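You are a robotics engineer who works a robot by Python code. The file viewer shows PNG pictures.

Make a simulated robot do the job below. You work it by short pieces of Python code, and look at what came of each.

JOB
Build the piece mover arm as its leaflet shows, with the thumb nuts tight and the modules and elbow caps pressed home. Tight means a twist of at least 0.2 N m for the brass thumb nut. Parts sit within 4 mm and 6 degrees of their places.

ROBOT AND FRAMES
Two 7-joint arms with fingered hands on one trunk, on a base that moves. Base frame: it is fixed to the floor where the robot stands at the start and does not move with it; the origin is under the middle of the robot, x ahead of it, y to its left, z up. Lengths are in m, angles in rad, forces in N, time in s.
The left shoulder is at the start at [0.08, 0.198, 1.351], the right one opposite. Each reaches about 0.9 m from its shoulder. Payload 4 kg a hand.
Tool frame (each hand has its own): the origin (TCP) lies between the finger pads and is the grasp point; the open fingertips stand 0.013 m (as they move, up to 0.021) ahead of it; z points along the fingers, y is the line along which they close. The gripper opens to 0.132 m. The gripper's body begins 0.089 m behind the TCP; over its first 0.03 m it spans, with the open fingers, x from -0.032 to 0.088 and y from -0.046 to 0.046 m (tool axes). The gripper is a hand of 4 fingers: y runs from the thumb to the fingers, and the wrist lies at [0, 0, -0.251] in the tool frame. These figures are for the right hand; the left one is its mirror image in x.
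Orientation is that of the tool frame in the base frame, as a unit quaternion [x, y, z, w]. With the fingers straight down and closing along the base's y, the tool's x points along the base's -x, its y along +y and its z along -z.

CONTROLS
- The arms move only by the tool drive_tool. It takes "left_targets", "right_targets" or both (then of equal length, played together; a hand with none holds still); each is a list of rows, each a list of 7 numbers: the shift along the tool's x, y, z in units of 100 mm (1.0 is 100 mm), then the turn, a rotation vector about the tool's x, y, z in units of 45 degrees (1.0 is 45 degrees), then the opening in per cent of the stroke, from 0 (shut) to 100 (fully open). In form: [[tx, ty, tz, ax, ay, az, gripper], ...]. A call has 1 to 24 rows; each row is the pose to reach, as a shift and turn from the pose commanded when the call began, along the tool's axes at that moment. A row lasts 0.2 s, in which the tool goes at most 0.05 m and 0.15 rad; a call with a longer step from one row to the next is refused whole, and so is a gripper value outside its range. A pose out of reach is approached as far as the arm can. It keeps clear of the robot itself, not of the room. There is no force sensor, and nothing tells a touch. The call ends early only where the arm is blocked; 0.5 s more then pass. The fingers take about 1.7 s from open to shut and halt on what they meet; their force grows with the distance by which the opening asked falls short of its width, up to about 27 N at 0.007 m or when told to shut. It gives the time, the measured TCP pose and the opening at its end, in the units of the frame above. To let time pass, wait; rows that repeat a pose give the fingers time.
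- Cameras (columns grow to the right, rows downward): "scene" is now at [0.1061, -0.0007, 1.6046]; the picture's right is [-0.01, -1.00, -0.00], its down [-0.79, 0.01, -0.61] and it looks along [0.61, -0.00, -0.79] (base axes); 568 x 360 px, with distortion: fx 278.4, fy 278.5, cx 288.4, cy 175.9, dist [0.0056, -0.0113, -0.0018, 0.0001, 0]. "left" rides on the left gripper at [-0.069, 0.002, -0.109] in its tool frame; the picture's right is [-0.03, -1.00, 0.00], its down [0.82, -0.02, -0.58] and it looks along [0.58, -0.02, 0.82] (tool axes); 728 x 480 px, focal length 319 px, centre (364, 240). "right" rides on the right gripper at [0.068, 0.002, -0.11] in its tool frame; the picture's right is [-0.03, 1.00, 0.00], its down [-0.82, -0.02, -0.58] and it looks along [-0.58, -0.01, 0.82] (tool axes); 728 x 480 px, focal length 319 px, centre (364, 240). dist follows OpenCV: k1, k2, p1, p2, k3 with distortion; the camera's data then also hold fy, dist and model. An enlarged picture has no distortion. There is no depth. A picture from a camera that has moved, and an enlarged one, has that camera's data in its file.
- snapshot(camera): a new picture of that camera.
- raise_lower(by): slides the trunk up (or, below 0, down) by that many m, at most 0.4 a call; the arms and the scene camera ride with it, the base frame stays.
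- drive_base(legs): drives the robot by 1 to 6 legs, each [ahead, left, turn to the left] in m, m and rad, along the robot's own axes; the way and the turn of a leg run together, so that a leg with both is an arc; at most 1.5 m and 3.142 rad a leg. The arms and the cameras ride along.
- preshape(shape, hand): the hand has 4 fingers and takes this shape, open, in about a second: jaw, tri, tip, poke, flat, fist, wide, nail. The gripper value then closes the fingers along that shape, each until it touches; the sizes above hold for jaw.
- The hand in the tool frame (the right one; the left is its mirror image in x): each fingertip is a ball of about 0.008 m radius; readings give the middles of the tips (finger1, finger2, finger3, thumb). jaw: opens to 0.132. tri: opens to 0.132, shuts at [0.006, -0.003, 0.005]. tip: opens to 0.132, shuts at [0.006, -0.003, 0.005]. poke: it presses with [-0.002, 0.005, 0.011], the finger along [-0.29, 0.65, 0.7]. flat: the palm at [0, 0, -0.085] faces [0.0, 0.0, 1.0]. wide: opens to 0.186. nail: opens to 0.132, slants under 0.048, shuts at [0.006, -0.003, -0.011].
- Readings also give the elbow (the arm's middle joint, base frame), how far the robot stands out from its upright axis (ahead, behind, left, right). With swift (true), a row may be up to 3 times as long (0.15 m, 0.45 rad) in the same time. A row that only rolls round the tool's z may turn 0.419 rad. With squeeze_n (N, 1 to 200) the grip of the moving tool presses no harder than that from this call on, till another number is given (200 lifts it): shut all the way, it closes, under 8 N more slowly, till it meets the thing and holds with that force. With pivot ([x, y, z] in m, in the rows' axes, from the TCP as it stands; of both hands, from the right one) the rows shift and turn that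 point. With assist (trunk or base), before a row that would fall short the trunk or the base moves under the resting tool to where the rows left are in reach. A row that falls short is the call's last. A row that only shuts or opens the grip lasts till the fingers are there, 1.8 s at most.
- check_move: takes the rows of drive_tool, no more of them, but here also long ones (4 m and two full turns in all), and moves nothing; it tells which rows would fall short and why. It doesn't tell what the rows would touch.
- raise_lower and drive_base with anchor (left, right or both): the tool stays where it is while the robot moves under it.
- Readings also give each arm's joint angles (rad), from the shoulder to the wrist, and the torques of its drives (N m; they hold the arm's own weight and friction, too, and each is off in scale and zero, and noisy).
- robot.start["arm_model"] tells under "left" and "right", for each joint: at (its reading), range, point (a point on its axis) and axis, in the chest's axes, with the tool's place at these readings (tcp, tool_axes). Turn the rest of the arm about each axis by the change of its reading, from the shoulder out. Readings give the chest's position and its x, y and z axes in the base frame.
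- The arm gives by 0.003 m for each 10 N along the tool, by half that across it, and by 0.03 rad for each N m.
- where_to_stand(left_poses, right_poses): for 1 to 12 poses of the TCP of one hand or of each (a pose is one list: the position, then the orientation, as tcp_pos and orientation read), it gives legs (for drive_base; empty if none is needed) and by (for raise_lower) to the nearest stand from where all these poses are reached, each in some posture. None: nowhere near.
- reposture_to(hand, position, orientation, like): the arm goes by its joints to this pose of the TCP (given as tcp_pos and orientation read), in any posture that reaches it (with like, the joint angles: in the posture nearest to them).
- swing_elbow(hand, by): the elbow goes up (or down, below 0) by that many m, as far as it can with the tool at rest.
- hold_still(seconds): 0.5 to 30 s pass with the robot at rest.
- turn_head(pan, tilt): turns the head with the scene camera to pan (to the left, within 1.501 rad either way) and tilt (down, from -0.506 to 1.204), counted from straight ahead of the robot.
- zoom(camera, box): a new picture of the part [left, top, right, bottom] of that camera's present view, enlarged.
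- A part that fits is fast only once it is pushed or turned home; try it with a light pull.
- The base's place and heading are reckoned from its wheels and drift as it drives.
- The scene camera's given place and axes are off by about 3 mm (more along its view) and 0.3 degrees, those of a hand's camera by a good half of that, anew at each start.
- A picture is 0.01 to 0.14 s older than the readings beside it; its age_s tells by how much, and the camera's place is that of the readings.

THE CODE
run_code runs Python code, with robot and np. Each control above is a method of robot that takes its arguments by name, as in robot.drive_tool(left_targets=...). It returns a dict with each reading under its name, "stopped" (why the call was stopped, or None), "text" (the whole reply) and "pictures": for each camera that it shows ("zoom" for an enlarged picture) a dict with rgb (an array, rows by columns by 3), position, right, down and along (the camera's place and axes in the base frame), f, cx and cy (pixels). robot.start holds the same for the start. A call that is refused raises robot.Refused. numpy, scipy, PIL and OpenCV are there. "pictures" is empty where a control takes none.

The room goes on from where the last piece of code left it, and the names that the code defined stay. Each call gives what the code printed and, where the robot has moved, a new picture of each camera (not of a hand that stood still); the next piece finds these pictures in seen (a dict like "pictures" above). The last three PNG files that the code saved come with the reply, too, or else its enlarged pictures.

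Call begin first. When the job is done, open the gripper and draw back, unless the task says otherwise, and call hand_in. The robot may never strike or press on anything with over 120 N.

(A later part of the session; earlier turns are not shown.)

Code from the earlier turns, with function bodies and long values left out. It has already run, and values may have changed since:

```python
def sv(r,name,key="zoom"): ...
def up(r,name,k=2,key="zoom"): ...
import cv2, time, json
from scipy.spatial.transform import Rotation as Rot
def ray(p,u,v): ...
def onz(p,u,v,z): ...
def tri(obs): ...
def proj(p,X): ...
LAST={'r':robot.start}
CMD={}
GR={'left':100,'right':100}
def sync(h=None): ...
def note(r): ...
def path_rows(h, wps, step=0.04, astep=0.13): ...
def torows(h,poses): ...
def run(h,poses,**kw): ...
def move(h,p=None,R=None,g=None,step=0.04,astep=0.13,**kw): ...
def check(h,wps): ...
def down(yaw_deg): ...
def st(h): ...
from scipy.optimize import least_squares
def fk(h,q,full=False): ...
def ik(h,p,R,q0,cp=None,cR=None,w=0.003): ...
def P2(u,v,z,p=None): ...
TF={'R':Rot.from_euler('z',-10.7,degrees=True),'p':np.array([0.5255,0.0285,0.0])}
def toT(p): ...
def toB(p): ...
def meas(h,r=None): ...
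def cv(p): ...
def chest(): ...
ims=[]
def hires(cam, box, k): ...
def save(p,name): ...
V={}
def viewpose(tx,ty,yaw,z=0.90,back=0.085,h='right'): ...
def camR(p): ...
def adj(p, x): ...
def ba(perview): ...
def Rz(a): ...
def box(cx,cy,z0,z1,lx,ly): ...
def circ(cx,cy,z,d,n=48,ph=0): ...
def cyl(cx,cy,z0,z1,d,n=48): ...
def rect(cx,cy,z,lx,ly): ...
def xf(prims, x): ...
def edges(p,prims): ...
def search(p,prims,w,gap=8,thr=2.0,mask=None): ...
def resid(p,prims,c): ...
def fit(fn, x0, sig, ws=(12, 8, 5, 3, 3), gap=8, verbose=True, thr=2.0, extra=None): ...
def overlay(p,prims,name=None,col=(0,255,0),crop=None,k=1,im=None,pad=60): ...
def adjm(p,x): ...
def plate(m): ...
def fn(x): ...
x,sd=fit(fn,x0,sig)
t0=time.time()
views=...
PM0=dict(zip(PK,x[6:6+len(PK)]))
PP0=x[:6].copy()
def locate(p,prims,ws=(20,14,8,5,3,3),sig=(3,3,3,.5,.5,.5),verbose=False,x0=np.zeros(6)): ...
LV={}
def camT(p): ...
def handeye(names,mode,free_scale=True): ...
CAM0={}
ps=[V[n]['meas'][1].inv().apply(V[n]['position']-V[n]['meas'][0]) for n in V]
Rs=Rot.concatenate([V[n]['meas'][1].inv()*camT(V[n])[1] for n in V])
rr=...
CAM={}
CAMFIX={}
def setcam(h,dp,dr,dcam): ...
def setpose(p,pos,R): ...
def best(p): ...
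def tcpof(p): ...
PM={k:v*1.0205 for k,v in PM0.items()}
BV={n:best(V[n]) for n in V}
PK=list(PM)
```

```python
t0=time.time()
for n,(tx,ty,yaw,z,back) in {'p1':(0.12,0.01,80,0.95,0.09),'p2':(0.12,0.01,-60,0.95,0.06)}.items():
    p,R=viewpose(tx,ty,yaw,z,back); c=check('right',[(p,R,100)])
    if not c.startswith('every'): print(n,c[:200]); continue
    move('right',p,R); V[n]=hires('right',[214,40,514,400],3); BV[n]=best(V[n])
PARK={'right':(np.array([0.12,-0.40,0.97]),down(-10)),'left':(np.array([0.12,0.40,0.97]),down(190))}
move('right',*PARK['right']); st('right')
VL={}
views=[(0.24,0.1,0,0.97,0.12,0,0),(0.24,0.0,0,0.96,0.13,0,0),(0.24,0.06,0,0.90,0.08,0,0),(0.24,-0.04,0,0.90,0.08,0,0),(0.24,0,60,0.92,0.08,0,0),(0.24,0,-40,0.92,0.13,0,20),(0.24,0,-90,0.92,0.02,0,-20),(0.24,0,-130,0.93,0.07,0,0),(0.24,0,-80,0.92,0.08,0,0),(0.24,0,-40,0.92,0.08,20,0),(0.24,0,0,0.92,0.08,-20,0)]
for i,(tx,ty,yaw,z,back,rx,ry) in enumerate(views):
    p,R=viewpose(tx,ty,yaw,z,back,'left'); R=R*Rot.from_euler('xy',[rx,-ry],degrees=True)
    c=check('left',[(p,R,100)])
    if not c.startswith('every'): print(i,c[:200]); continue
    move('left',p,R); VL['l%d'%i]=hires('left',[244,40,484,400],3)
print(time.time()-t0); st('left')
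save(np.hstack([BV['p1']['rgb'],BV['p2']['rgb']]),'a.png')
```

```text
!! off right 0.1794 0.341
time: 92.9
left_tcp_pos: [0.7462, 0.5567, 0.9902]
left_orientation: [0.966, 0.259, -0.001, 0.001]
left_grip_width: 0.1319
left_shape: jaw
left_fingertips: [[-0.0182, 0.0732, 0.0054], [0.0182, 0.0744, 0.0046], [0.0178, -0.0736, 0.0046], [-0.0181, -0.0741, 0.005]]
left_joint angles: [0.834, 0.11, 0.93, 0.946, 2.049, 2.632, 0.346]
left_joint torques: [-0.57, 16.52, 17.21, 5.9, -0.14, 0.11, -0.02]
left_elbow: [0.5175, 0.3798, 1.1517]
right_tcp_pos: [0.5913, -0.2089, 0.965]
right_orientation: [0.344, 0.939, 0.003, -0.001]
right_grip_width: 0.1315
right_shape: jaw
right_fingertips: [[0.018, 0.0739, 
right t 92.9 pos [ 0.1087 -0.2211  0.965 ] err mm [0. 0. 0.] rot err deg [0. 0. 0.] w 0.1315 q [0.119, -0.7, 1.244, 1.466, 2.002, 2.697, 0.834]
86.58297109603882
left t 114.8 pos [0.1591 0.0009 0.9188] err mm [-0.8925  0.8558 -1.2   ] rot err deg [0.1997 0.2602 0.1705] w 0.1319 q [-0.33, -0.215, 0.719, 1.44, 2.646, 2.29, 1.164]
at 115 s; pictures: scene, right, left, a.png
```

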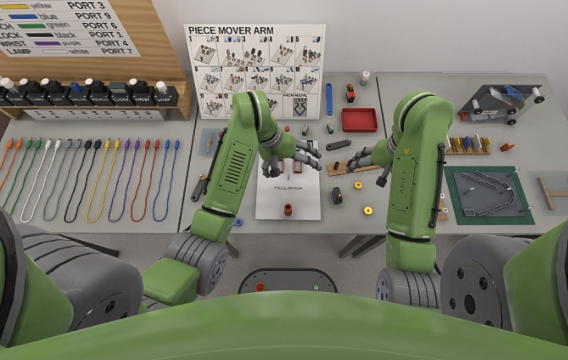

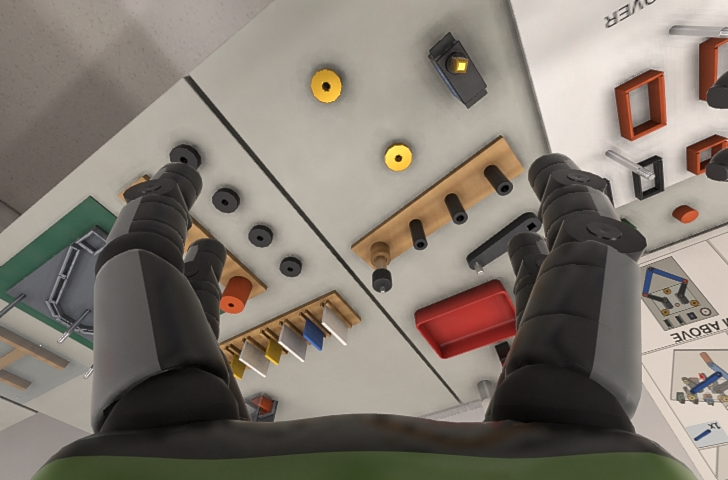

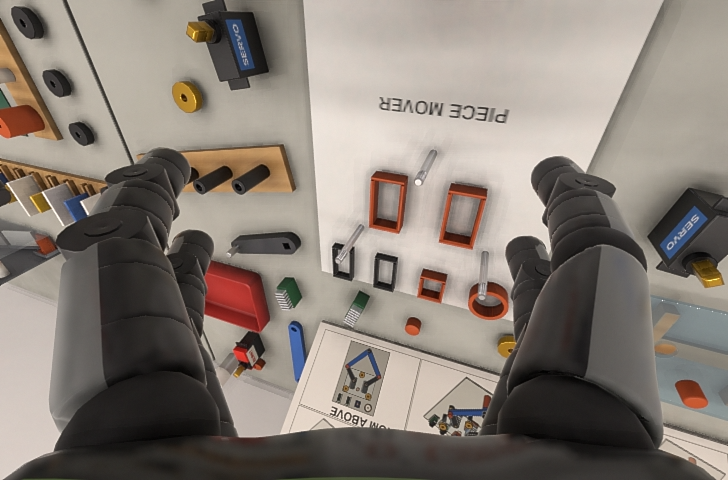

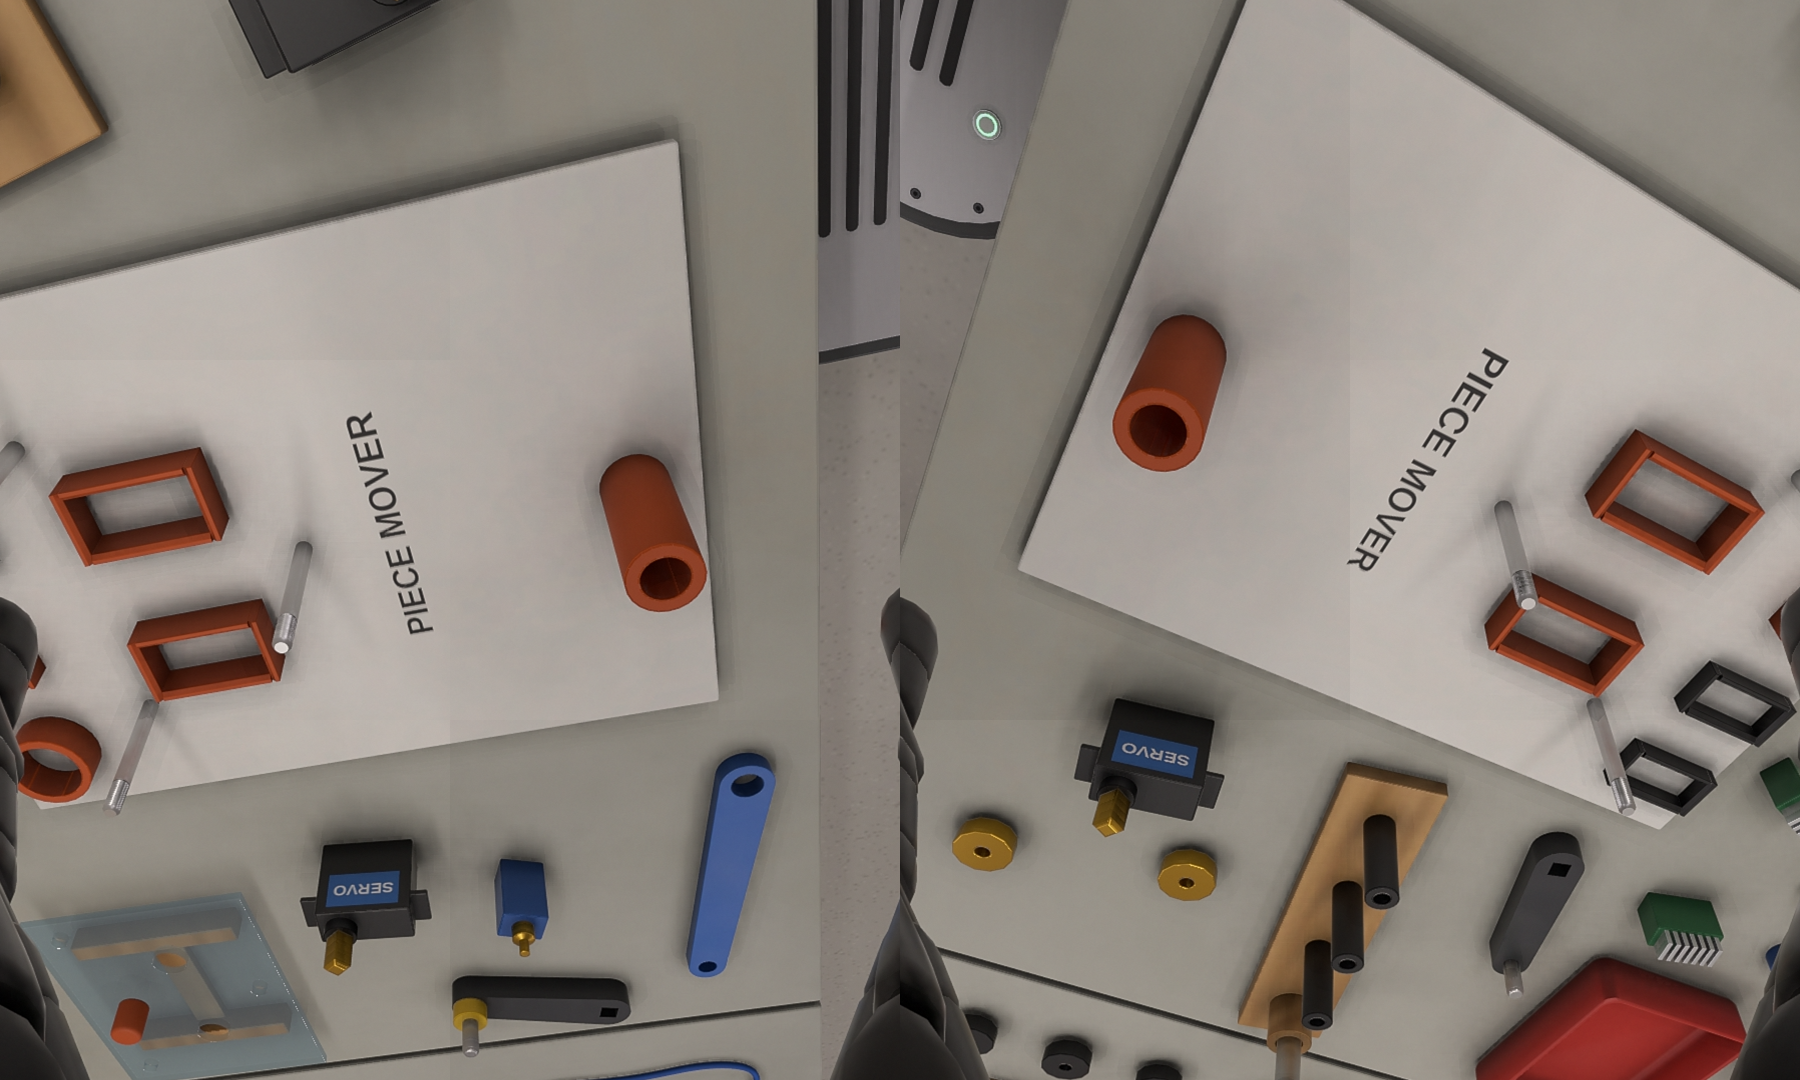

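```python
class Bad(Exception): pass
def run(h,poses,chk=True,tol=0.012,**kw):
    r=None
    for i in range(0,len(poses),24):
        ch=poses[i:i+24]
        if chk:
            c=robot.check_move(**{h+'_targets':torows(h,ch)})['text']
            if not c.startswith('every'): raise Bad(c[:400])
        r=note(robot.drive_tool(**{h+'_targets':torows(h,ch)},**kw))
        CMD[h]=(ch[-1][0],ch[-1][1]); GR[h]=ch[-1][2]
        p,R=meas(h); e=np.linalg.norm(p-CMD[h][0]); ea=(R.inv()*CMD[h][1]).magnitude()
        if r.get('stopped') or e>tol or ea>0.08 or 'short' in r['text']:
            print('!! off',h,round(e,4),round(ea,3),[l for l in r['text'].split('\n') if 'short' in l or 'block' in l or 'stop' in l]); sync(h); raise Bad('off')
    return r
def path(h,*wps,step=0.04,astep=0.13,**kw): return run(h,path_rows(h,wps,step,astep),**kw)
X,e=tri([(BV['p1'],666,577),(BV['p2'],1158-900,429),(BV['r1'],397,133)]); print(X,e)
PM['px']=X[0]*1000-319.2; PM['ph']=X[2]*1000-789.3
def plate(m,inner=False,skip=()):
    d={}
    d['svL'],d['svR']=[[('hull',box(m['svx'],s*m['svy'],0,m['svh'],m['svl'],m['svw']))] for s in(1,-1)]
    d['va']=[('hull',box(m['vax'],m['vay'],0,m['vah'],m['val'],m['vaw']))]
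    d['g1'],d['g2']=[[('hull',box(m['gx'],m[k],0,m['gh'],m['gl'],m['gw']))] for k in('g1y','g2y')]
    d['ring']=[('hull',cyl(m['rx'],m['ry'],0,m['rh'],m['rd']))]
    for k,x,y in[('sF',m['sFx'],0),('sL',m['sBx'],m['sBy']),('sR',m['sBx'],-m['sBy'])]:
        d[k]=[('hull',np.vstack([cyl(x,y,0,m['sh']-1.2,m['sd'],24),circ(x,y,m['sh'],m['sd']-2.2,24)])),('loop',circ(x,y,m['sh'],m['sd']-2.2,24))]
    d['edge']=[('loop',rect(-m['L']/2,0,0,m['L'],m['W']))]
    d['post']=[('hull',cyl(m['px'],0,0,m['ph'],m['pd'])),('loop',circ(m['px'],0,m['ph'],m['pdi']))]
    if inner:
        d['in']=[('loop',rect(m['svx'],s*m['svy'],0,m['svli'],m['svwi'])) for s in(1,-1)]+[('loop',rect(m['vax'],m['vay'],0,m['vali'],m['vawi']))]+[('loop',rect(m['gx'],m[k],0,m['gli'],m['gwi'])) for k in('g1y','g2y')]+[('loop',circ(m['rx'],m['ry'],0,m['rdi']))]
    return [q for k in d if k not in skip for q in d[k]]
PP=np.array([319.2,10.6,789.3,0,0,-0.07])
names=['a','b','c','r1','r2','r3','r4','r6','p1','p2']
for n in names:
    search(BV[n],xf(plate(PM),PP),3); LV[n],xx,sd=locate(BV[n],xf(plate(PM,skip=('post',)),PP),ws=(12,8,5,3)); print(n,xx.round(2))
def fn(x):
    pr=xf(plate(dict(zip(PK,x)),True),PP); o=len(PK)
    return [(adjm(LV[n],x[o+6*i:o+6*i+6]),pr) for i,n in enumerate(names)]
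PM['sBy']=55; PM['ry']=68; PM['g2y']=-72
sig=np.r_[[0 if k in('sBy','ry','g2y','sBx') else 2. for k in PK],np.tile([.7,.7,.7,.2,.2,.2],len(names))]
x,sd=fit(fn,np.r_[[PM[k] for k in PK],np.zeros(6*len(names))],sig,ws=(8,5,3,3))
PM={k:round(float(v),2) for k,v in zip(PK,x)}; print(PM)
overlay(*fn(x)[-1],'a.png',crop=True); overlay(*fn(x)[1],'b.png',crop=True)
```

```text
[0.0615 0.0104 0.8406] [1.35, 1.19, 0.46]
a [ 0.33  0.59 -0.77  0.14  0.01  0.05]
b [ 0.51  0.02  0.61  0.04 -0.    0.21]
c [ 0.23  0.04  0.06 -0.02 -0.18  0.08]
r1 [-0.49 -0.54 -0.74 -0.1   0.11  0.14]
r2 [-0.12 -0.17  0.66  0.09 -0.15 -0.07]
r3 [-1.05 -1.2  -1.13 -0.05  0.19  0.2 ]
r4 [ 1.17  0.67  0.83  0.2  -0.1  -0.06]
r6 [-1.06  0.03 -0.33 -0.01 -0.   -0.  ]
p1 [ 1.88  3.31 -0.12  0.37 -0.46  1.14]
p2 [-2.82 -0.2   0.31  0.03  0.24 -0.07]
fit: n 8589 inl 7478 med 0.20
{'svx': -101.52, 'svy': 30.01, 'svl': 46.73, 'svw': 26.71, 'svh': 14.04, 'vax': -23.56, 'vay': 17.99, 'val': 26.7, 'vaw': 22.66, 'vah': 12.06, 'gx': -23.59, 'g1y': -28.02, 'g2y': -72.0, 'gl': 38.59, 'gw': 20.59, 'gh': 8.11, 'rx': -23.58, 'ry': 68.0, 'rd': 32.68, 'rdi': 26.14, 'rh': 14.09, 'sFx': -145.52, 'sBx': -67.52, 'sBy': 55.0, 'sh': 54.22, 'sd': 5.9, 'W': 199.26, 'px': -257.64, 'ph': 54.83, 'pd': 22.68, 'pdi': 14.19, 'L': 279.65, 'svli': 40.9, 'svwi': 20.92, 'vali': 20.92, 'vawi': 17.02, 'gli': 33.11, 'gwi': 15.02}
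at 115 s; pictures: a.png, b.png
```

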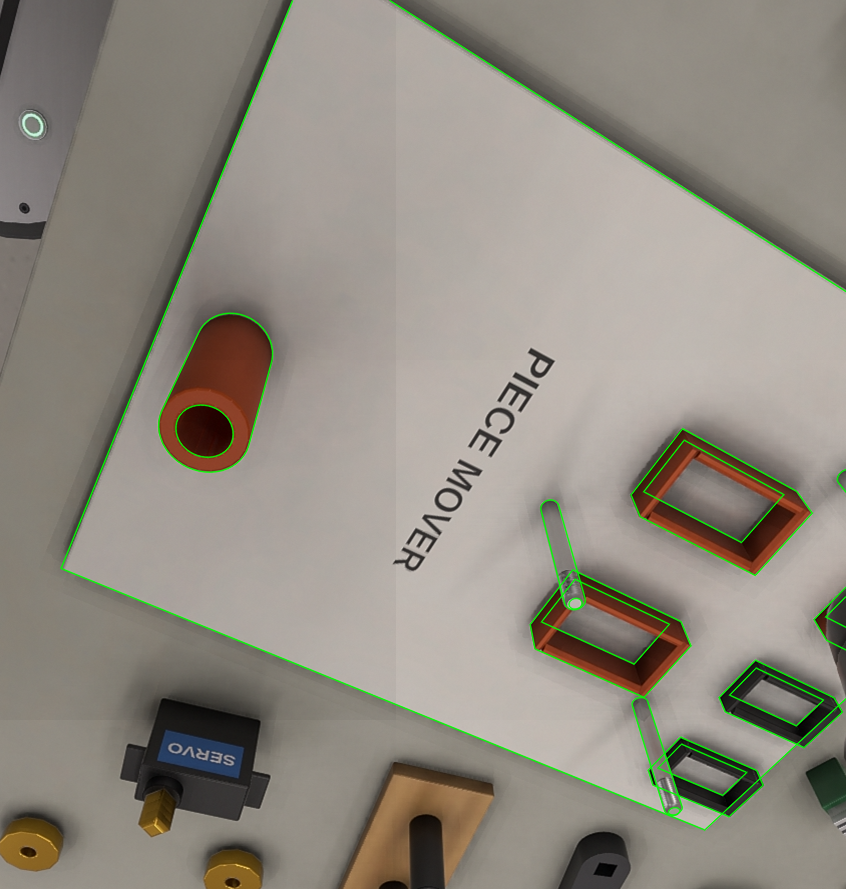

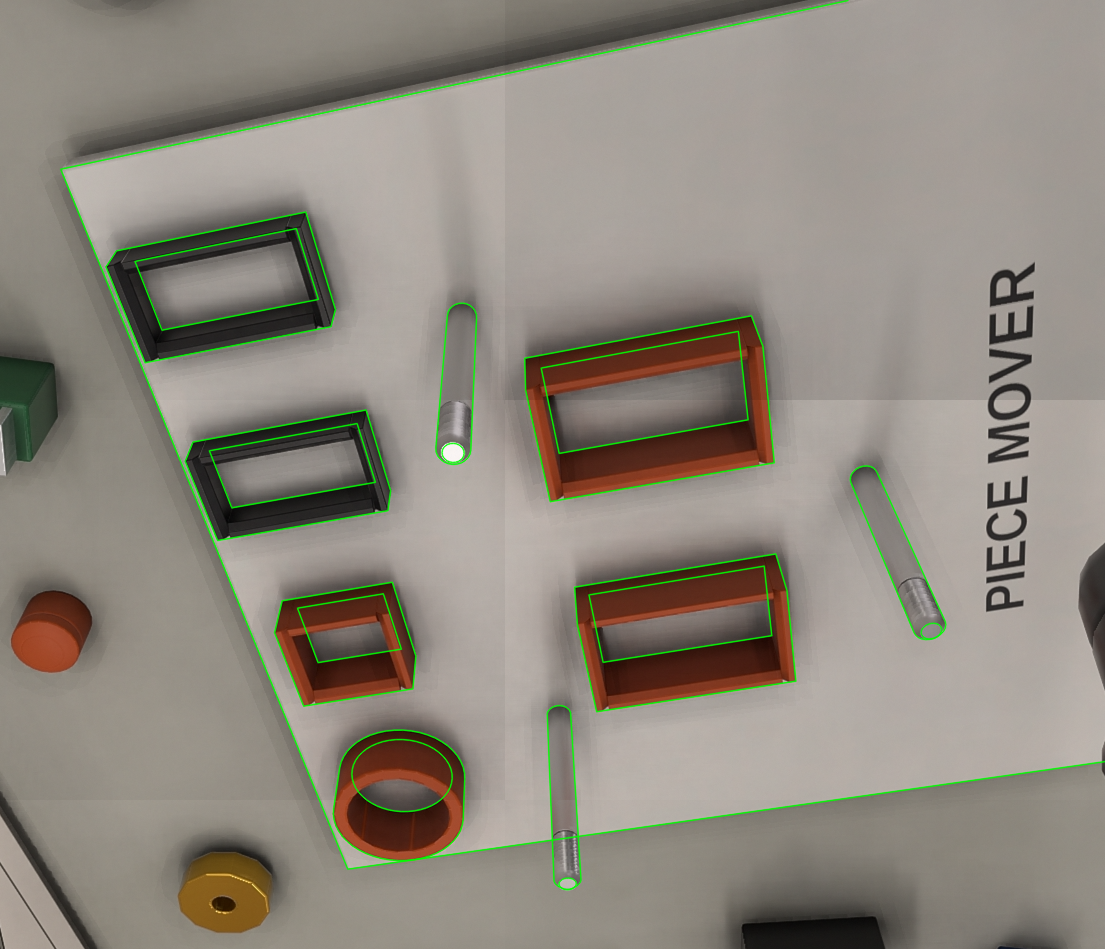

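```python
PL=lambda skip=(): xf(plate(PM,skip=skip),PP)
V.update(VL)
ps=[V[n]['meas'][1].inv().apply(V[n]['position']-V[n]['meas'][0]) for n in VL]
Rs=Rot.concatenate([V[n]['meas'][1].inv()*camT(V[n])[1] for n in VL]); CAM0['left']=(np.mean(ps,0),Rs.mean()); print(CAM0['left'][0],np.std(ps,0))
for n in VL:
    search(V[n],PL(),3); LV[n],xx,sd=locate(V[n],PL(),ws=(25,20,14,8,5,3,3),verbose=True); print(n,xx.round(2))
for n in ['p1','p2']:
    LV[n],xx,sd=locate(BV[n],PL(),verbose=True); print(n,xx.round(2),sd.round(2))
def handeye(names,mode,pl=1.0):
    def f(x):
        out=[]; Rw=Rot.from_rotvec(np.radians(x[9:12])); o=PP[:3]/1000
        for n in names:
            pt,Rt=camT(LV[n]); pt=o+x[6:9]/1000+Rw.apply(pt-o); Rt=Rw*Rt
            if mode=='cam': pm,Rm=camT(V[n])
            else:
                pm,Rm=V[n][mode]; pc,Rc=CAM0[V[n]['cam']]; pm,Rm=pm+Rm.apply(pc),Rm*Rc
            out.append(np.r_[Rm.inv().apply(pt-pm)*1000-x[:3],4*(np.degrees((Rm.inv()*Rt).as_rotvec())-x[3:6])])
        return np.concatenate(out+[x[6:9]*pl,x[9:12]*4*pl])
    s=least_squares(f,np.zeros(12)); r=s.fun[:-6].reshape(-1,6)/[1,1,1,4,4,4]
    print(mode,'he',s.x[:6].round(2),'plate',s.x[6:12].round(2),'rms',r.std(0).round(2)); return s.x,r
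for mode in['cam','meas','cmd']:
    for pl in (0.01,1): handeye(list(VL),mode,pl)
```

```text
[-0.0682  0.0013 -0.1096] [0.0008 0.0008 0.0012]
fit: n 391 inl 366 med 0.19
l0 [ 0.45 -0.9  -1.1  -0.17 -0.23  0.13]
fit: n 619 inl 596 med 0.12
l1 [ 0.16 -1.66  0.57 -0.1   0.02  0.4 ]
fit: n 498 inl 468 med 0.12
l2 [ 1.68 -0.92  1.12 -0.14 -0.2   0.23]
fit: n 536 inl 513 med 0.14
l3 [ 0.22  0.05  0.67 -0.06 -0.07  0.43]
fit: n 633 inl 602 med 0.23
l4 [ 1.34 -1.51 -0.2  -0.17 -0.12  0.31]
fit: n 567 inl 542 med 0.30
l5 [ 0.47 -1.13 -2.06 -0.04 -0.03  0.13]
fit: n 495 inl 481 med 0.15
l6 [ 1.77 -0.52  0.99 -0.17 -0.35  0.17]
fit: n 688 inl 575 med 0.19
l7 [ 1.38  0.85  0.5  -0.3  -0.15  0.31]
fit: n 675 inl 645 med 0.21
l8 [ 1.92 -0.06  0.65 -0.23 -0.29  0.48]
fit: n 598 inl 540 med 0.17
l9 [ 1.77 -0.63 -0.66 -0.31 -0.32  0.37]
fit: n 528 inl 511 med 0.13
l10 [ 0.49  1.44 -0.63 -0.08 -0.17  0.27]
fit: n 566 inl 534 med 0.30
p1 [ 1.29  2.53  0.15  0.24 -0.38  1.13] [0.43 0.43 0.17 0.07 0.07 0.04]
fit: n 599 inl 565 med 0.30
p2 [-1.72  0.45  0.24  0.11  0.09 -0.09] [0.33 0.38 0.15 0.07 0.06 0.04]
cam he [ 1.03 -1.67  1.41 -0.2  -0.1   0.16] plate [ 0.25  0.66 -1.72 -0.05 -0.05  0.16] rms [0.53 0.89 0.85 0.07 0.09 0.12]
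cam he [ 1.25 -1.01  0.52 -0.21 -0.16  0.24] plate [ 0.24  0.41 -0.57 -0.05 -0.06  0.06] rms [0.52 0.9  0.87 0.08 0.1  0.12]
meas he [-0.14 -0.44  0.31 -0.17  0.06 -0.03] plate [ 0.31  0.18 -0.22 -0.   -0.01  0.4 ] rms [0.7  1.03 0.78 0.08 0.1  0.12]
meas he [ 0.34 -0.34  0.21 -0.17 -0.06  0.13] plate [ 0.28 -0.13 -0.08  0.   -0.01  0.2 ] rms [0.67 1.03 0.81 0.08 0.11 0.11]
cmd he [-0.23 -0.03 -1.25 -0.15  0.16  0.08] plate [ 0.56 -0.47  1.63  0.02 -0.03  0.24] rms [0.75 0.58 0.45 0.14 0.19 0.15]
cmd he [-0.   -0.65 -0.43 -0.13  0.11  0.16] plate [ 0.4  -0.51  0.5   0.03 -0.01  0.15] rms [0.77 0.59 0.45 0.15 0.19 0.14]
at 115 s; pictures: none, as the robot has not moved
```

```python
setcam('left',[0.1,-0.4,0.0],[-0.16,0.03,0.1],[1.2,-1,0.4,-0.2,-0.15,0.22])
p=V['p1']; print([np.degrees((camT(LV['p1'])[1].inv()*R).as_rotvec()).round(2) for R in (camT(p)[1],p['meas'][1]*CAM['right'][1],p['cmd'][1]*CAM['right'][1])])
def look(h,box=(214,40,514,400),k=3,settle=True):
    if settle: note(robot.hold_still(seconds=0.5))
    return best(hires(h,list(box),k))
def sph(c,r=8.,n=400):
    i=np.arange(n)+.5; ph=np.arccos(1-2*i/n); th=np.pi*(1+5**.5)*i
    return np.array(c)+r*np.c_[np.cos(th)*np.sin(ph),np.sin(th)*np.sin(ph),np.cos(ph)]
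def intool(p,prims):
    P,R=tcpof(p); return [(k,P+R.apply(v/1000)) for k,v in prims]
path('right',([0.22,-0.25,0.97],down(-20),None),([0.2,-0.42,0.97],down(-20),20))
PARK={'right':(np.array([0.2,-0.42,0.97]),down(-20)),'left':(np.array([0.2,0.42,0.97]),down(200))}
path('left',([0.22,0.1,0.97],down(180),20),(*PARK['left'],20))
FT={}
for h in ['right','left']:
    p=look(h,(244,130,484,310),4); FT[h]=p; r=LAST['r']; print(r[h+'_fingertips'],r[h+'_grip_width'])
    overlay(p,intool(p,[('hull',sph([a*18,b*21.2,5])) for a in(1,-1) for b in(1,-1)]),h+'.png')
```

```text
[array([-0.17,  0.38, -1.31]), array([-0.25,  0.37, -1.1 ]), array([-0.12,  0.41, -0.78])]
[[0.018, 0.0209, 0.005], [-0.018, 0.0214, 0.0052], [-0.018, -0.0203, 0.0046], [0.0185, -0.0213, 0.0051]] 0.0259
[[-0.018, 0.0207, 0.0044], [0.0184, 0.0213, 0.0057], [0.0176, -0.0211, 0.0062], [-0.0185, -0.0206, 0.0053]] 0.0259
at 122 s; pictures: scene, right, left, right.png, left.png
```

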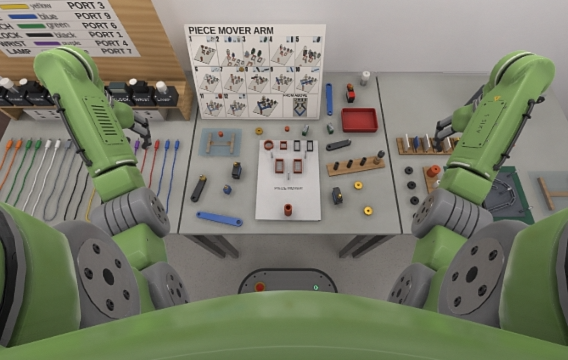

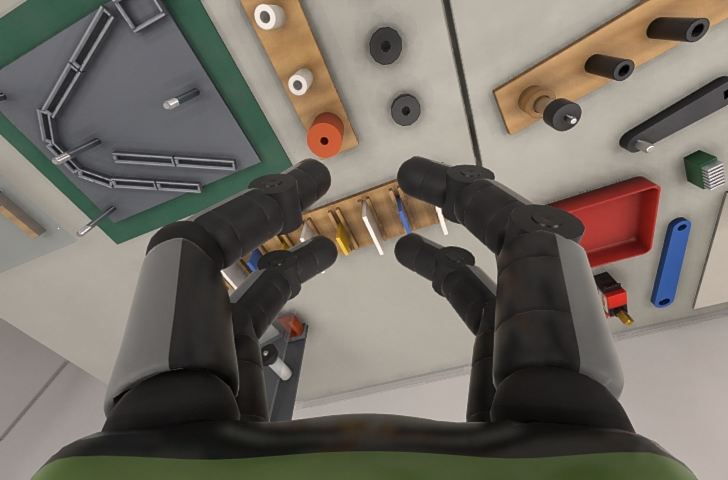

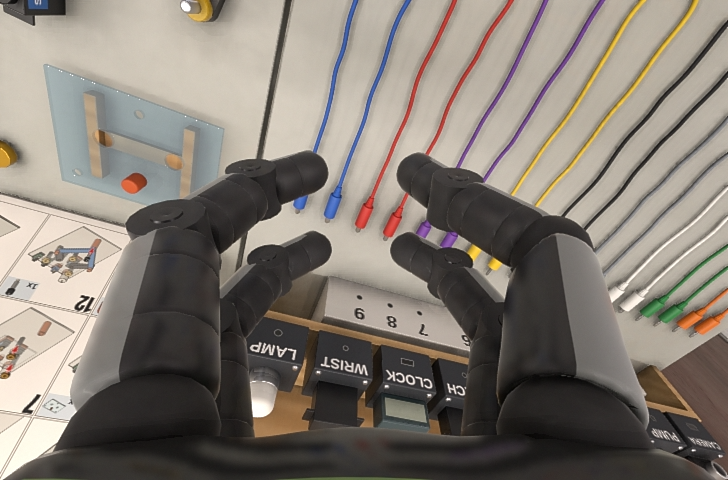

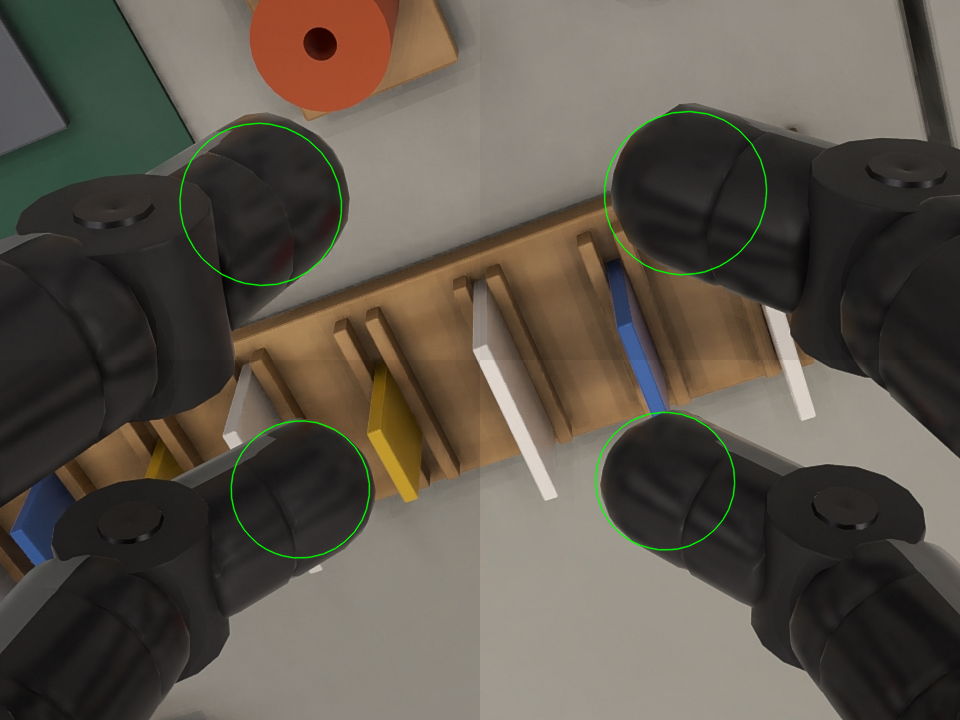

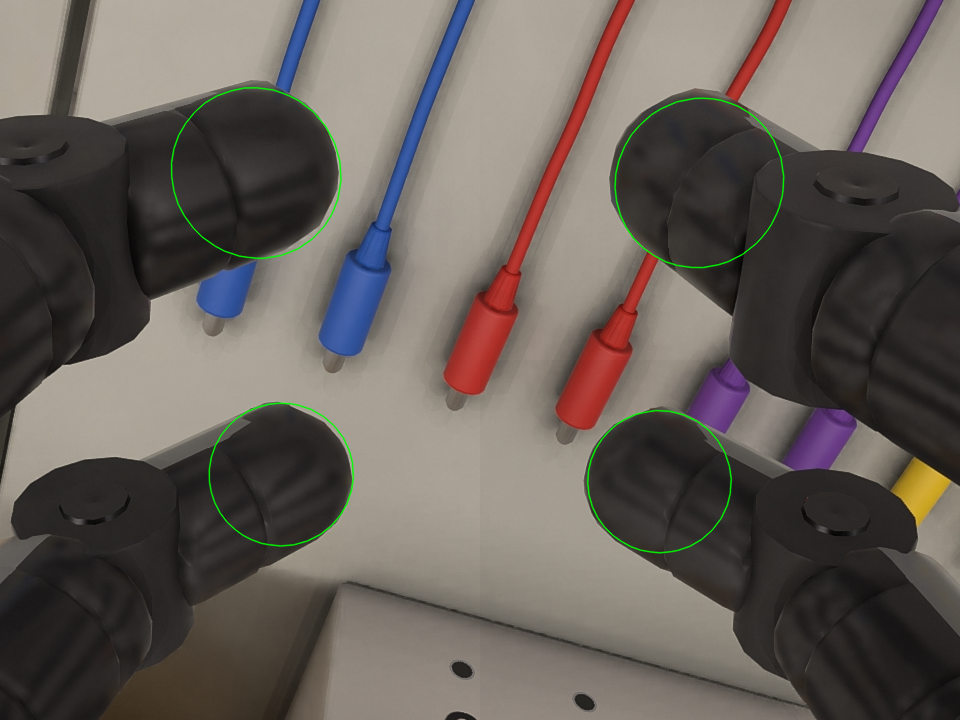

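```python
def basemove(ahead=0,left=0,turn=0,by=0):
    if ahead or left or turn: r=note(robot.drive_base(legs=[[ahead,left,turn]]))
    if by: r=note(robot.raise_lower(by=by))
    r=note(robot.hold_still(seconds=0.5)); sync()
    x,y,hd=r['robot x, y, heading']; print('base in T',toT([x,y,0]),np.degrees(hd)-TF['R'].as_euler('zyx',degrees=True)[0],'chest z',r['chest position'][2])
def tilt(yaw,t,h='right'):
    # camera on the near side; fingers lean t degrees toward heading yaw
    return Rot.from_euler('z',yaw,degrees=True)*Rot.from_euler('y',-t,degrees=True)*down(180 if h=='left' else 0)
basemove(0.09,0,0,-0.05)
path('right',([0.33,-0.35,0.96],tilt(0,10),100),([0.42,-0.27,0.93],tilt(0,20),100)); st('right')
A=look('right',(214,100,514,400),4); save(A,'a.png')
```

```text
base in T [-0.184  0.009  0.   ] 0.2721681286190165 chest z 1.324
right t 127.9 pos [ 0.421  -0.2714  0.9304] err mm [ 1.0011 -1.3522  0.4   ] rot err deg [-0.3102 -0.0517 -0.0808] w 0.1305 q [0.197, 0.016, 0.803, 1.201, 2.51, 2.056, 0.709]
at 128 s; pictures: scene, right, left, a.png
```

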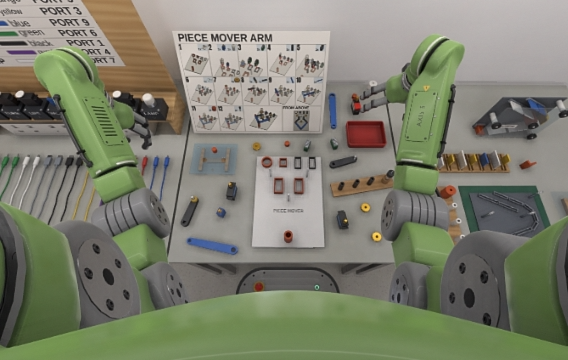

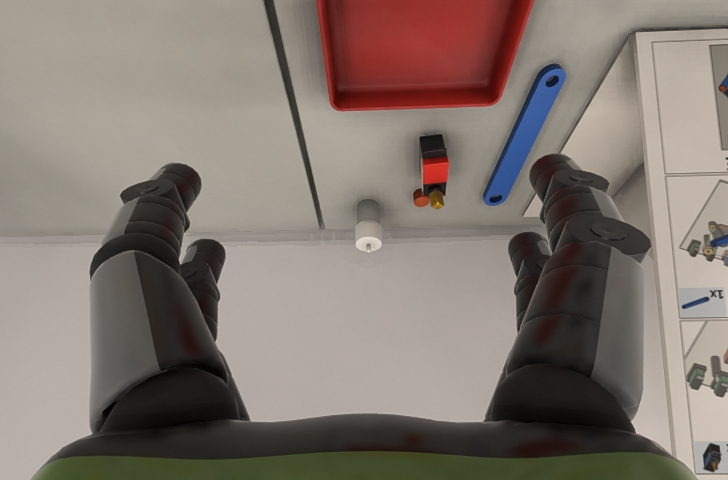

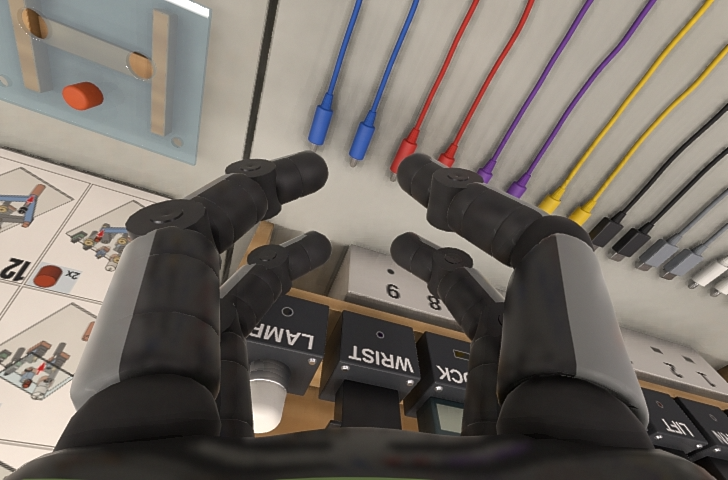

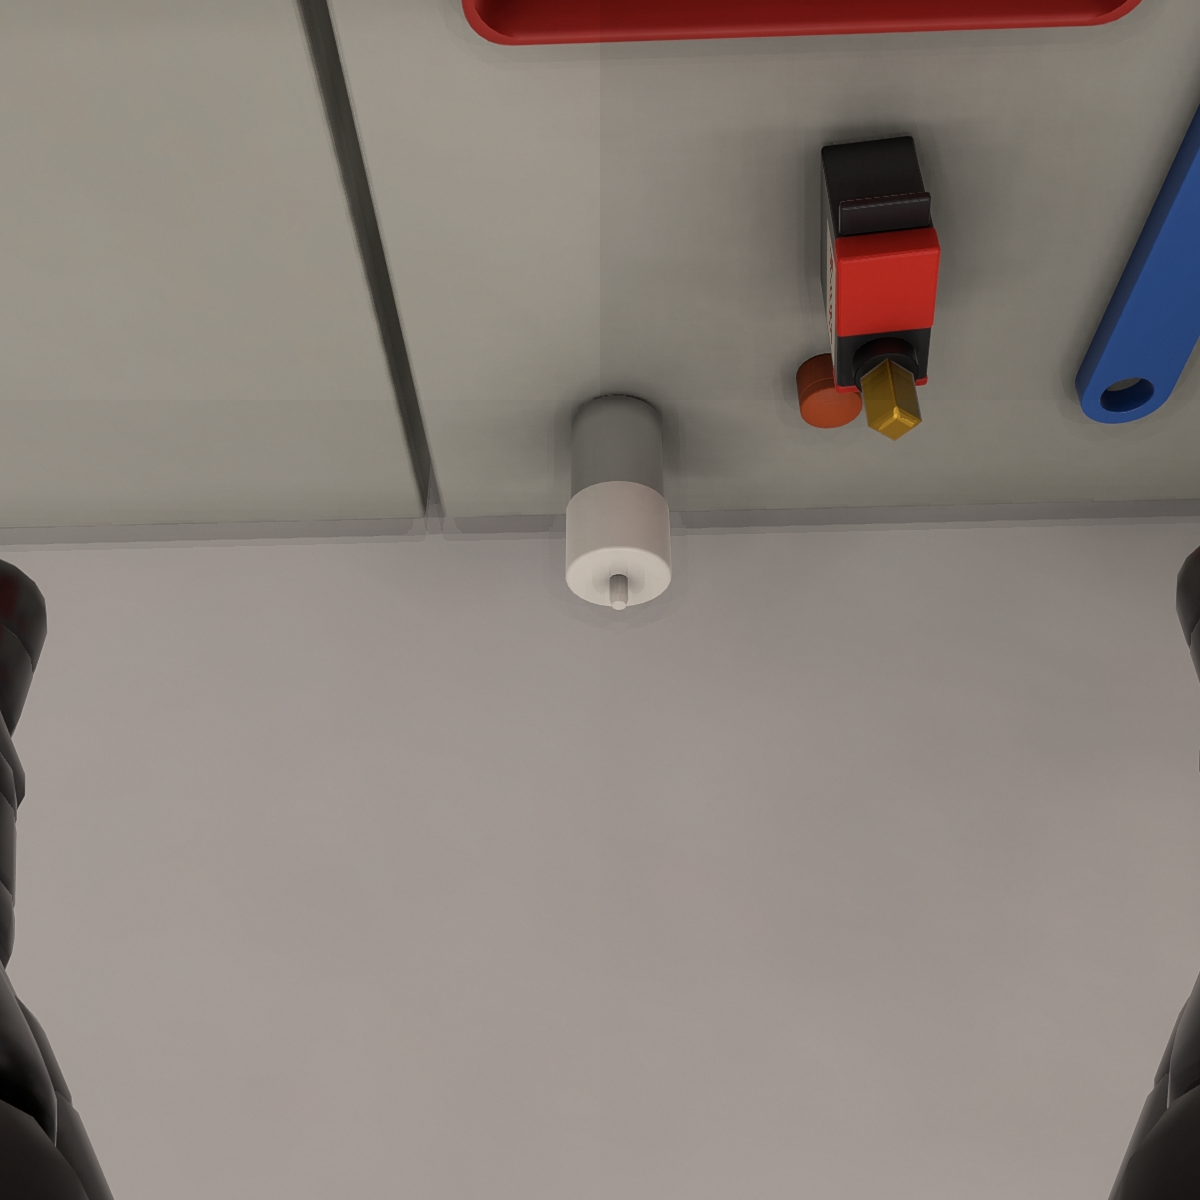

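```python
for uv in [(430,518),(430,536),(617,395),(1126,395),(828,405)]: print(uv,onz(A,*uv,0.783))
path('right',([0.45,-0.37,0.92],tilt(45,15),100)); st('right')
B=look('right',(214,100,514,400),4); save(B,'a.png')
```

```text
(430, 518) [ 0.6214 -0.3256  0.783 ]
(430, 536) [ 0.6306 -0.3268  0.783 ]
(617, 395) [ 0.5683 -0.2686  0.783 ]
(1126, 395) [ 0.5727 -0.1329  0.783 ]
(828, 405) [ 0.5741 -0.212   0.783 ]
right t 130.8 pos [ 0.4523 -0.3714  0.9209] err mm [ 2.3168 -1.3771  0.9   ] rot err deg [ 0.06   -0.0101  0.0886] w 0.1305 q [0.436, 0.501, 0.62, 0.66, 2.69, 2.072, -0.302]
at 131 s; pictures: scene, right, a.png
```

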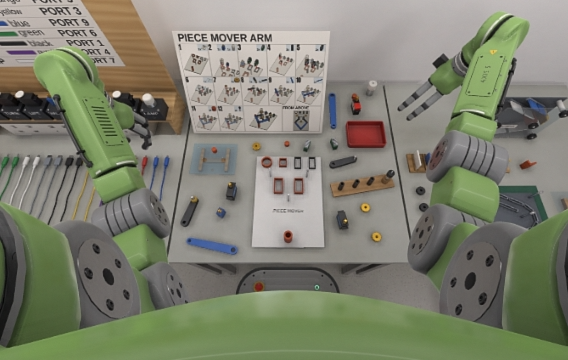

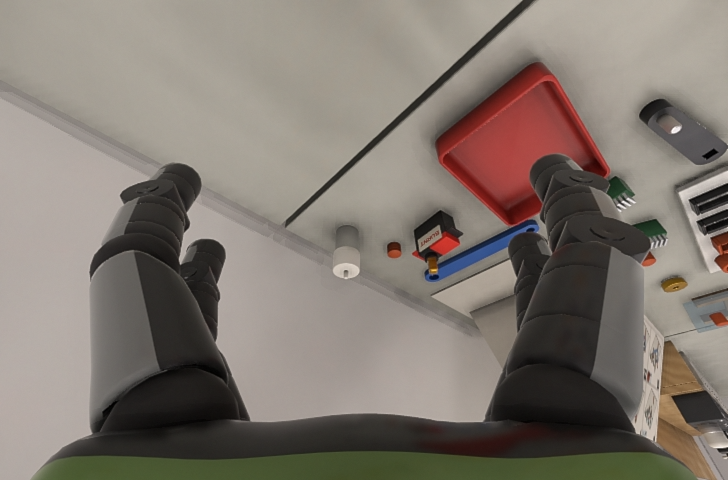

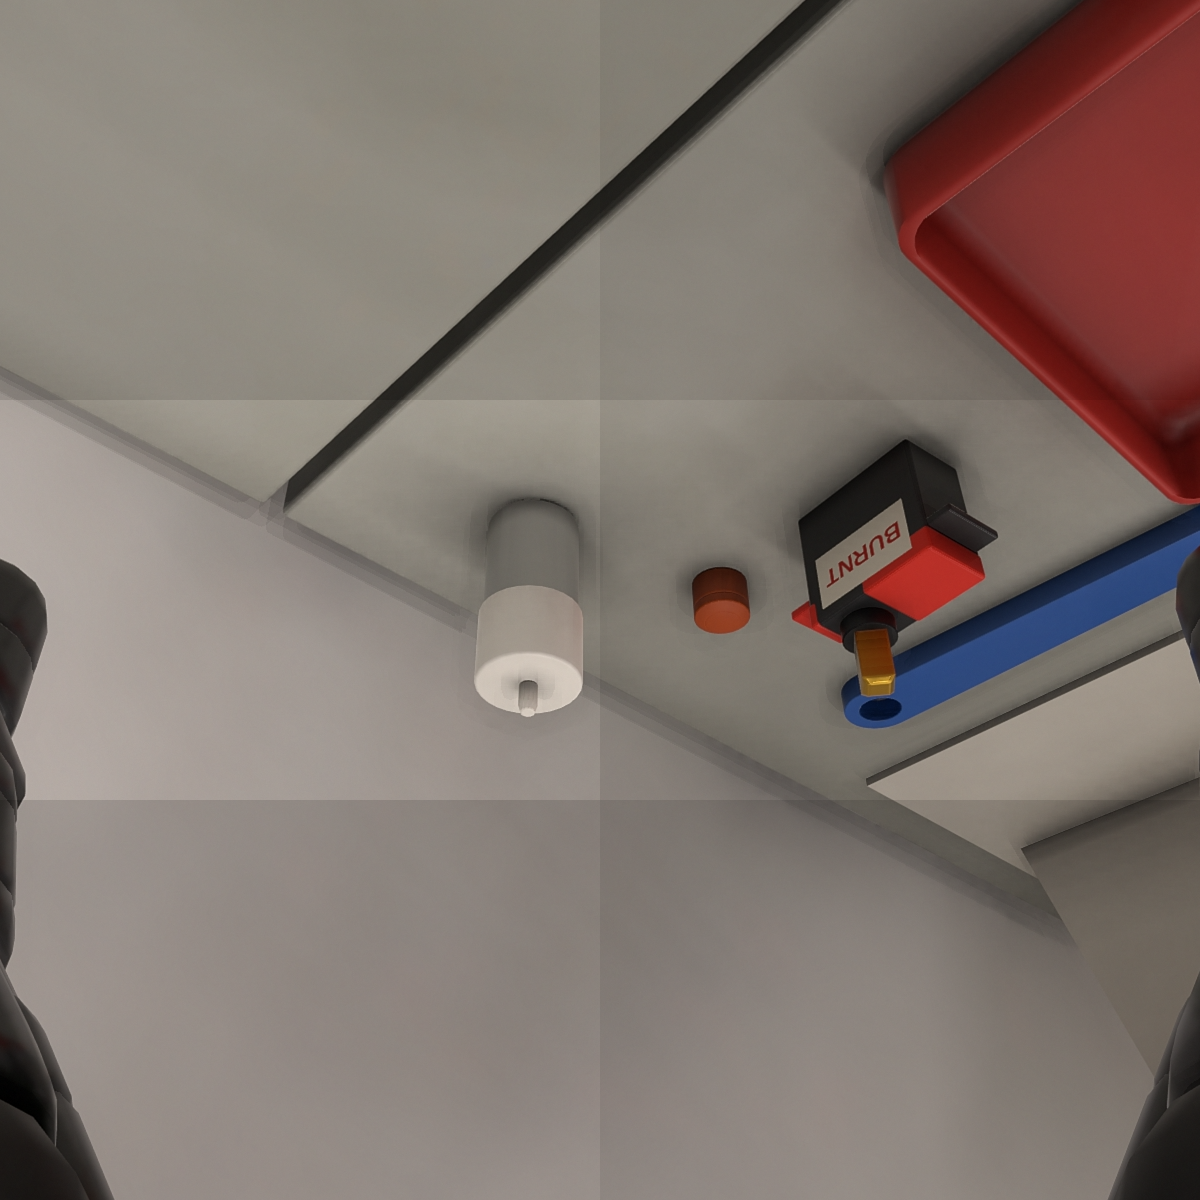

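```python
def fitpart(views,model,pose,dims,psig=(5,5,3,0,0,0),dsig=2.,ws=(14,10,6,4,3,3),csig=(.45,.1),name='a.png',gap=5,thr=1.5,k=2,verbose=True):
    ks=list(dims); nd=len(ks); ds=[dsig.get(q,0) if isinstance(dsig,dict) else dsig for q in ks]
    for p in views: search(p,xf(model(dims),pose),3)
    def fn(x):
        pr=xf(model(dict(zip(ks,x[6:6+nd]))),x[:6]); return [(adjm(p,x[6+nd+6*i:12+nd+6*i]),pr) for i,p in enumerate(views)]
    x,sd=fit(fn,np.r_[pose,[dims[q] for q in ks],np.zeros(6*len(views))],np.r_[psig,ds,np.tile([csig[0]]*3+[csig[1]]*3,len(views))],ws=ws,gap=gap,thr=thr,verbose=verbose)
    d={q:round(float(v),2) for q,v in zip(ks,x[6:])}
    if verbose: print('pose',x[:6].round(2),'sd',sd[:6].round(2),d if np.any(ds) else '')
    if name: sheet([overlay(p,pr,crop=True,k=k) for p,pr in fn(x)],name)
    return x[:6],d
def sheet(ims,name,maxw=1800):
    H=max(i.shape[0] for i in ims); im=np.hstack([np.pad(i,((0,H-i.shape[0]),(0,4),(0,0))) for i in ims])
    if im.shape[1]>maxw: s=maxw/im.shape[1]; im=cv2.resize(im,None,fx=s,fy=s,interpolation=cv2.INTER_AREA)
    save(im,name)
print(tri([(A,619,605),(B,528,712)]),tri([(A,618,576),(B,528,683)]),tri([(A,830,408),(B,721,615)]),tri([(A,430,517),(B,285,497)]))
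def pumpM(m): return [('hull',cyl(0,0,0,m['h1'],m['d1'])),('hull',cyl(0,0,m['h1'],m['h2'],m['d2'])),('loop',circ(0,0,m['h2'],m['d2'])),('hull',cyl(0,0,m['h2'],m['h3'],4,16))]
X,_=tri([(A,618,576),(B,528,683)])
pose,PUMP=fitpart([A,B],pumpM,[*(X[:2]*1000),783,0,0,0],dict(h1=34,h2=X[2]*1000-783,h3=X[2]*1000-783+8,d1=25,d2=27))
```

```text
(array([ 0.5818, -0.269 ,  0.8406]), [0.1, 0.1]) (array([ 0.582 , -0.2691,  0.8319]), [0.21, 0.21]) (array([ 0.5641, -0.2137,  0.7926]), [0.15, 0.15]) (array([ 0.6177, -0.3255,  0.7833]), [1.72, 1.72])
fit: n 472 inl 324 med 0.37
pose [ 581.38 -269.3   781.67    0.      0.      0.  ] sd [1.23 0.66 1.2  0.   0.   0.  ] {'h1': 33.22, 'h2': 51.05, 'h3': 59.19, 'd1': 24.62, 'd2': 26.8}
at 131 s; pictures: a.png
```

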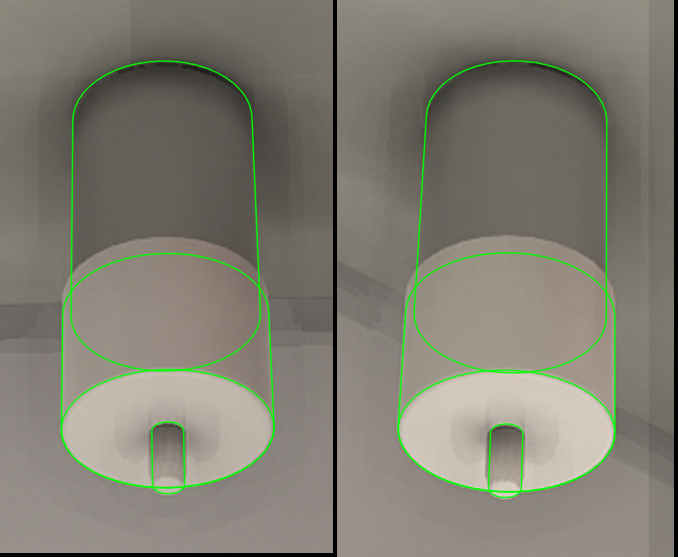

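```python
PUMP.update(h1=30,h2=50,h3=58.5,d1=25,d2=27); pumpP=np.array([581.6,-269.2,782.8,0,0,0])
path('right',([0.36,-0.3,0.96],tilt(45,0),30),([0.30,-0.12,0.93],tilt(90,0),30))
path('left',([0.30,0.3,0.98],tilt(-45,20,'left'),100),([0.30,0.08,0.98],tilt(-90,55,'left'),100)); st('left')
ims=[]
for g in [10,30,50]:
    move('right',g=g); p=look('left',(214,100,514,400),3)
    P,R=meas('right'); s=4
    yy,zz=np.meshgrid(np.arange(-80*s,80*s)/s,np.arange(-130*s,25*s)/s)
    uv=proj(p,P+R.apply(np.c_[np.full(yy.size,-18.),yy.ravel(),zz.ravel()]/1000)).reshape(*yy.shape,2).astype(np.float32)
    im=cv2.remap(p['rgb'],uv[...,0],uv[...,1],cv2.INTER_LINEAR)
    for a in range(0,im.shape[1],10*s): im[:,a]=(0,255,0) if a!=80*s else (255,0,0)
    for a in range(0,im.shape[0],10*s): im[a]=(0,255,0) if a!=130*s else (255,0,0)
    ims.append(im)
sheet(ims,'a.png',2000)
```

```text
Traceback (most recent call last):
  File "code32", line 4, in <module>
    path('left',([0.30,0.3,0.98],tilt(-45,20,'left'),100),([0.30,0.08,0.98],tilt(-90,55,'left'),100)); st('left')
    ~~~~^^^^^^^^^^^^^^^^^^^^^^^^^^^^^^^^^^^^^^^^^^^^^^^^^^^^^^^^^^^^^^^^^^^^^^^^^^^^^^^^^^^^^^^^^^^^^
  File "code26", line 16, in path
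    def path(h,*wps,step=0.04,astep=0.13,**kw): return run(h,path_rows(h,wps,step,astep),**kw)
                                                       ~~~^^^^^^^^^^^^^^^^^^^^^^^^^^^^^^^^^^^^
  File "code26", line 9, in run
    if not c.startswith('every'): raise Bad(c[:400])
                                  ^^^^^^^^^^^^^^^^^^
Bad: left hand would fall short: row 17, 18 (row 17: joint 5 at its end (1 is at the shoulder); short by 0.017 m and 0.07 rad; another posture of the arm reaches the last pose; with assist the robot looks for a place from which the rows are in reach)
left fingertips at the last pose, as now bent (base frame): [[0.815, 0.06, 0.961], [0.811, 0.04, 0.991], [0.852, 0.031, 0.99], [0.856, 0.052, 0.961]]
at 135 s; pictures: scene, right
```

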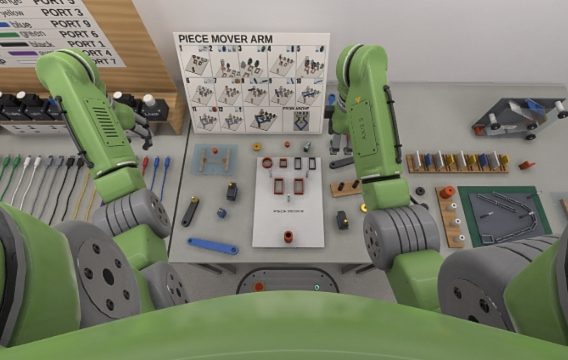

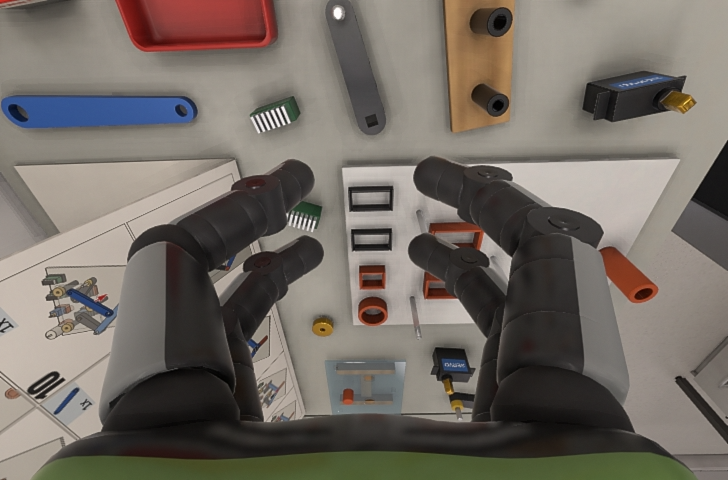

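```python
path('left',([0.28,0.3,0.98],tilt(-45,10,'left'),100),([0.28,0.10,1.0],tilt(-90,35,'left'),100)); st('left')
ims=[]
for g in [10,30,50]:
    move('right',g=g); p=look('left',(194,140,534,410),3)
    P,R=meas('right'); s=4
    yy,zz=np.meshgrid(np.arange(-80*s,80*s)/s,np.arange(-130*s,25*s)/s)
    uv=proj(p,P+R.apply(np.c_[np.full(yy.size,-18.),yy.ravel(),zz.ravel()]/1000)).reshape(*yy.shape,2).astype(np.float32)
    im=cv2.remap(p['rgb'],uv[...,0],uv[...,1],cv2.INTER_LINEAR)
    for a in range(0,im.shape[1],10*s): im[:,a]=(0,255,0) if a!=80*s else (255,0,0)
    for a in range(0,im.shape[0],10*s): im[a]=(0,255,0) if a!=130*s else (255,0,0)
    ims.append(im)
sheet(ims,'a.png',2000)
```

```text
left t 138.3 pos [0.2782 0.099  0.999 ] err mm [-1.8382 -1.0339 -1.    ] rot err deg [ 0.3617  0.0837 -0.2072] w 0.131 q [0.082, -0.38, 1.328, 1.082, 2.7, 2.658, -0.911]
at 143 s; pictures: scene, right, left, a.png
```

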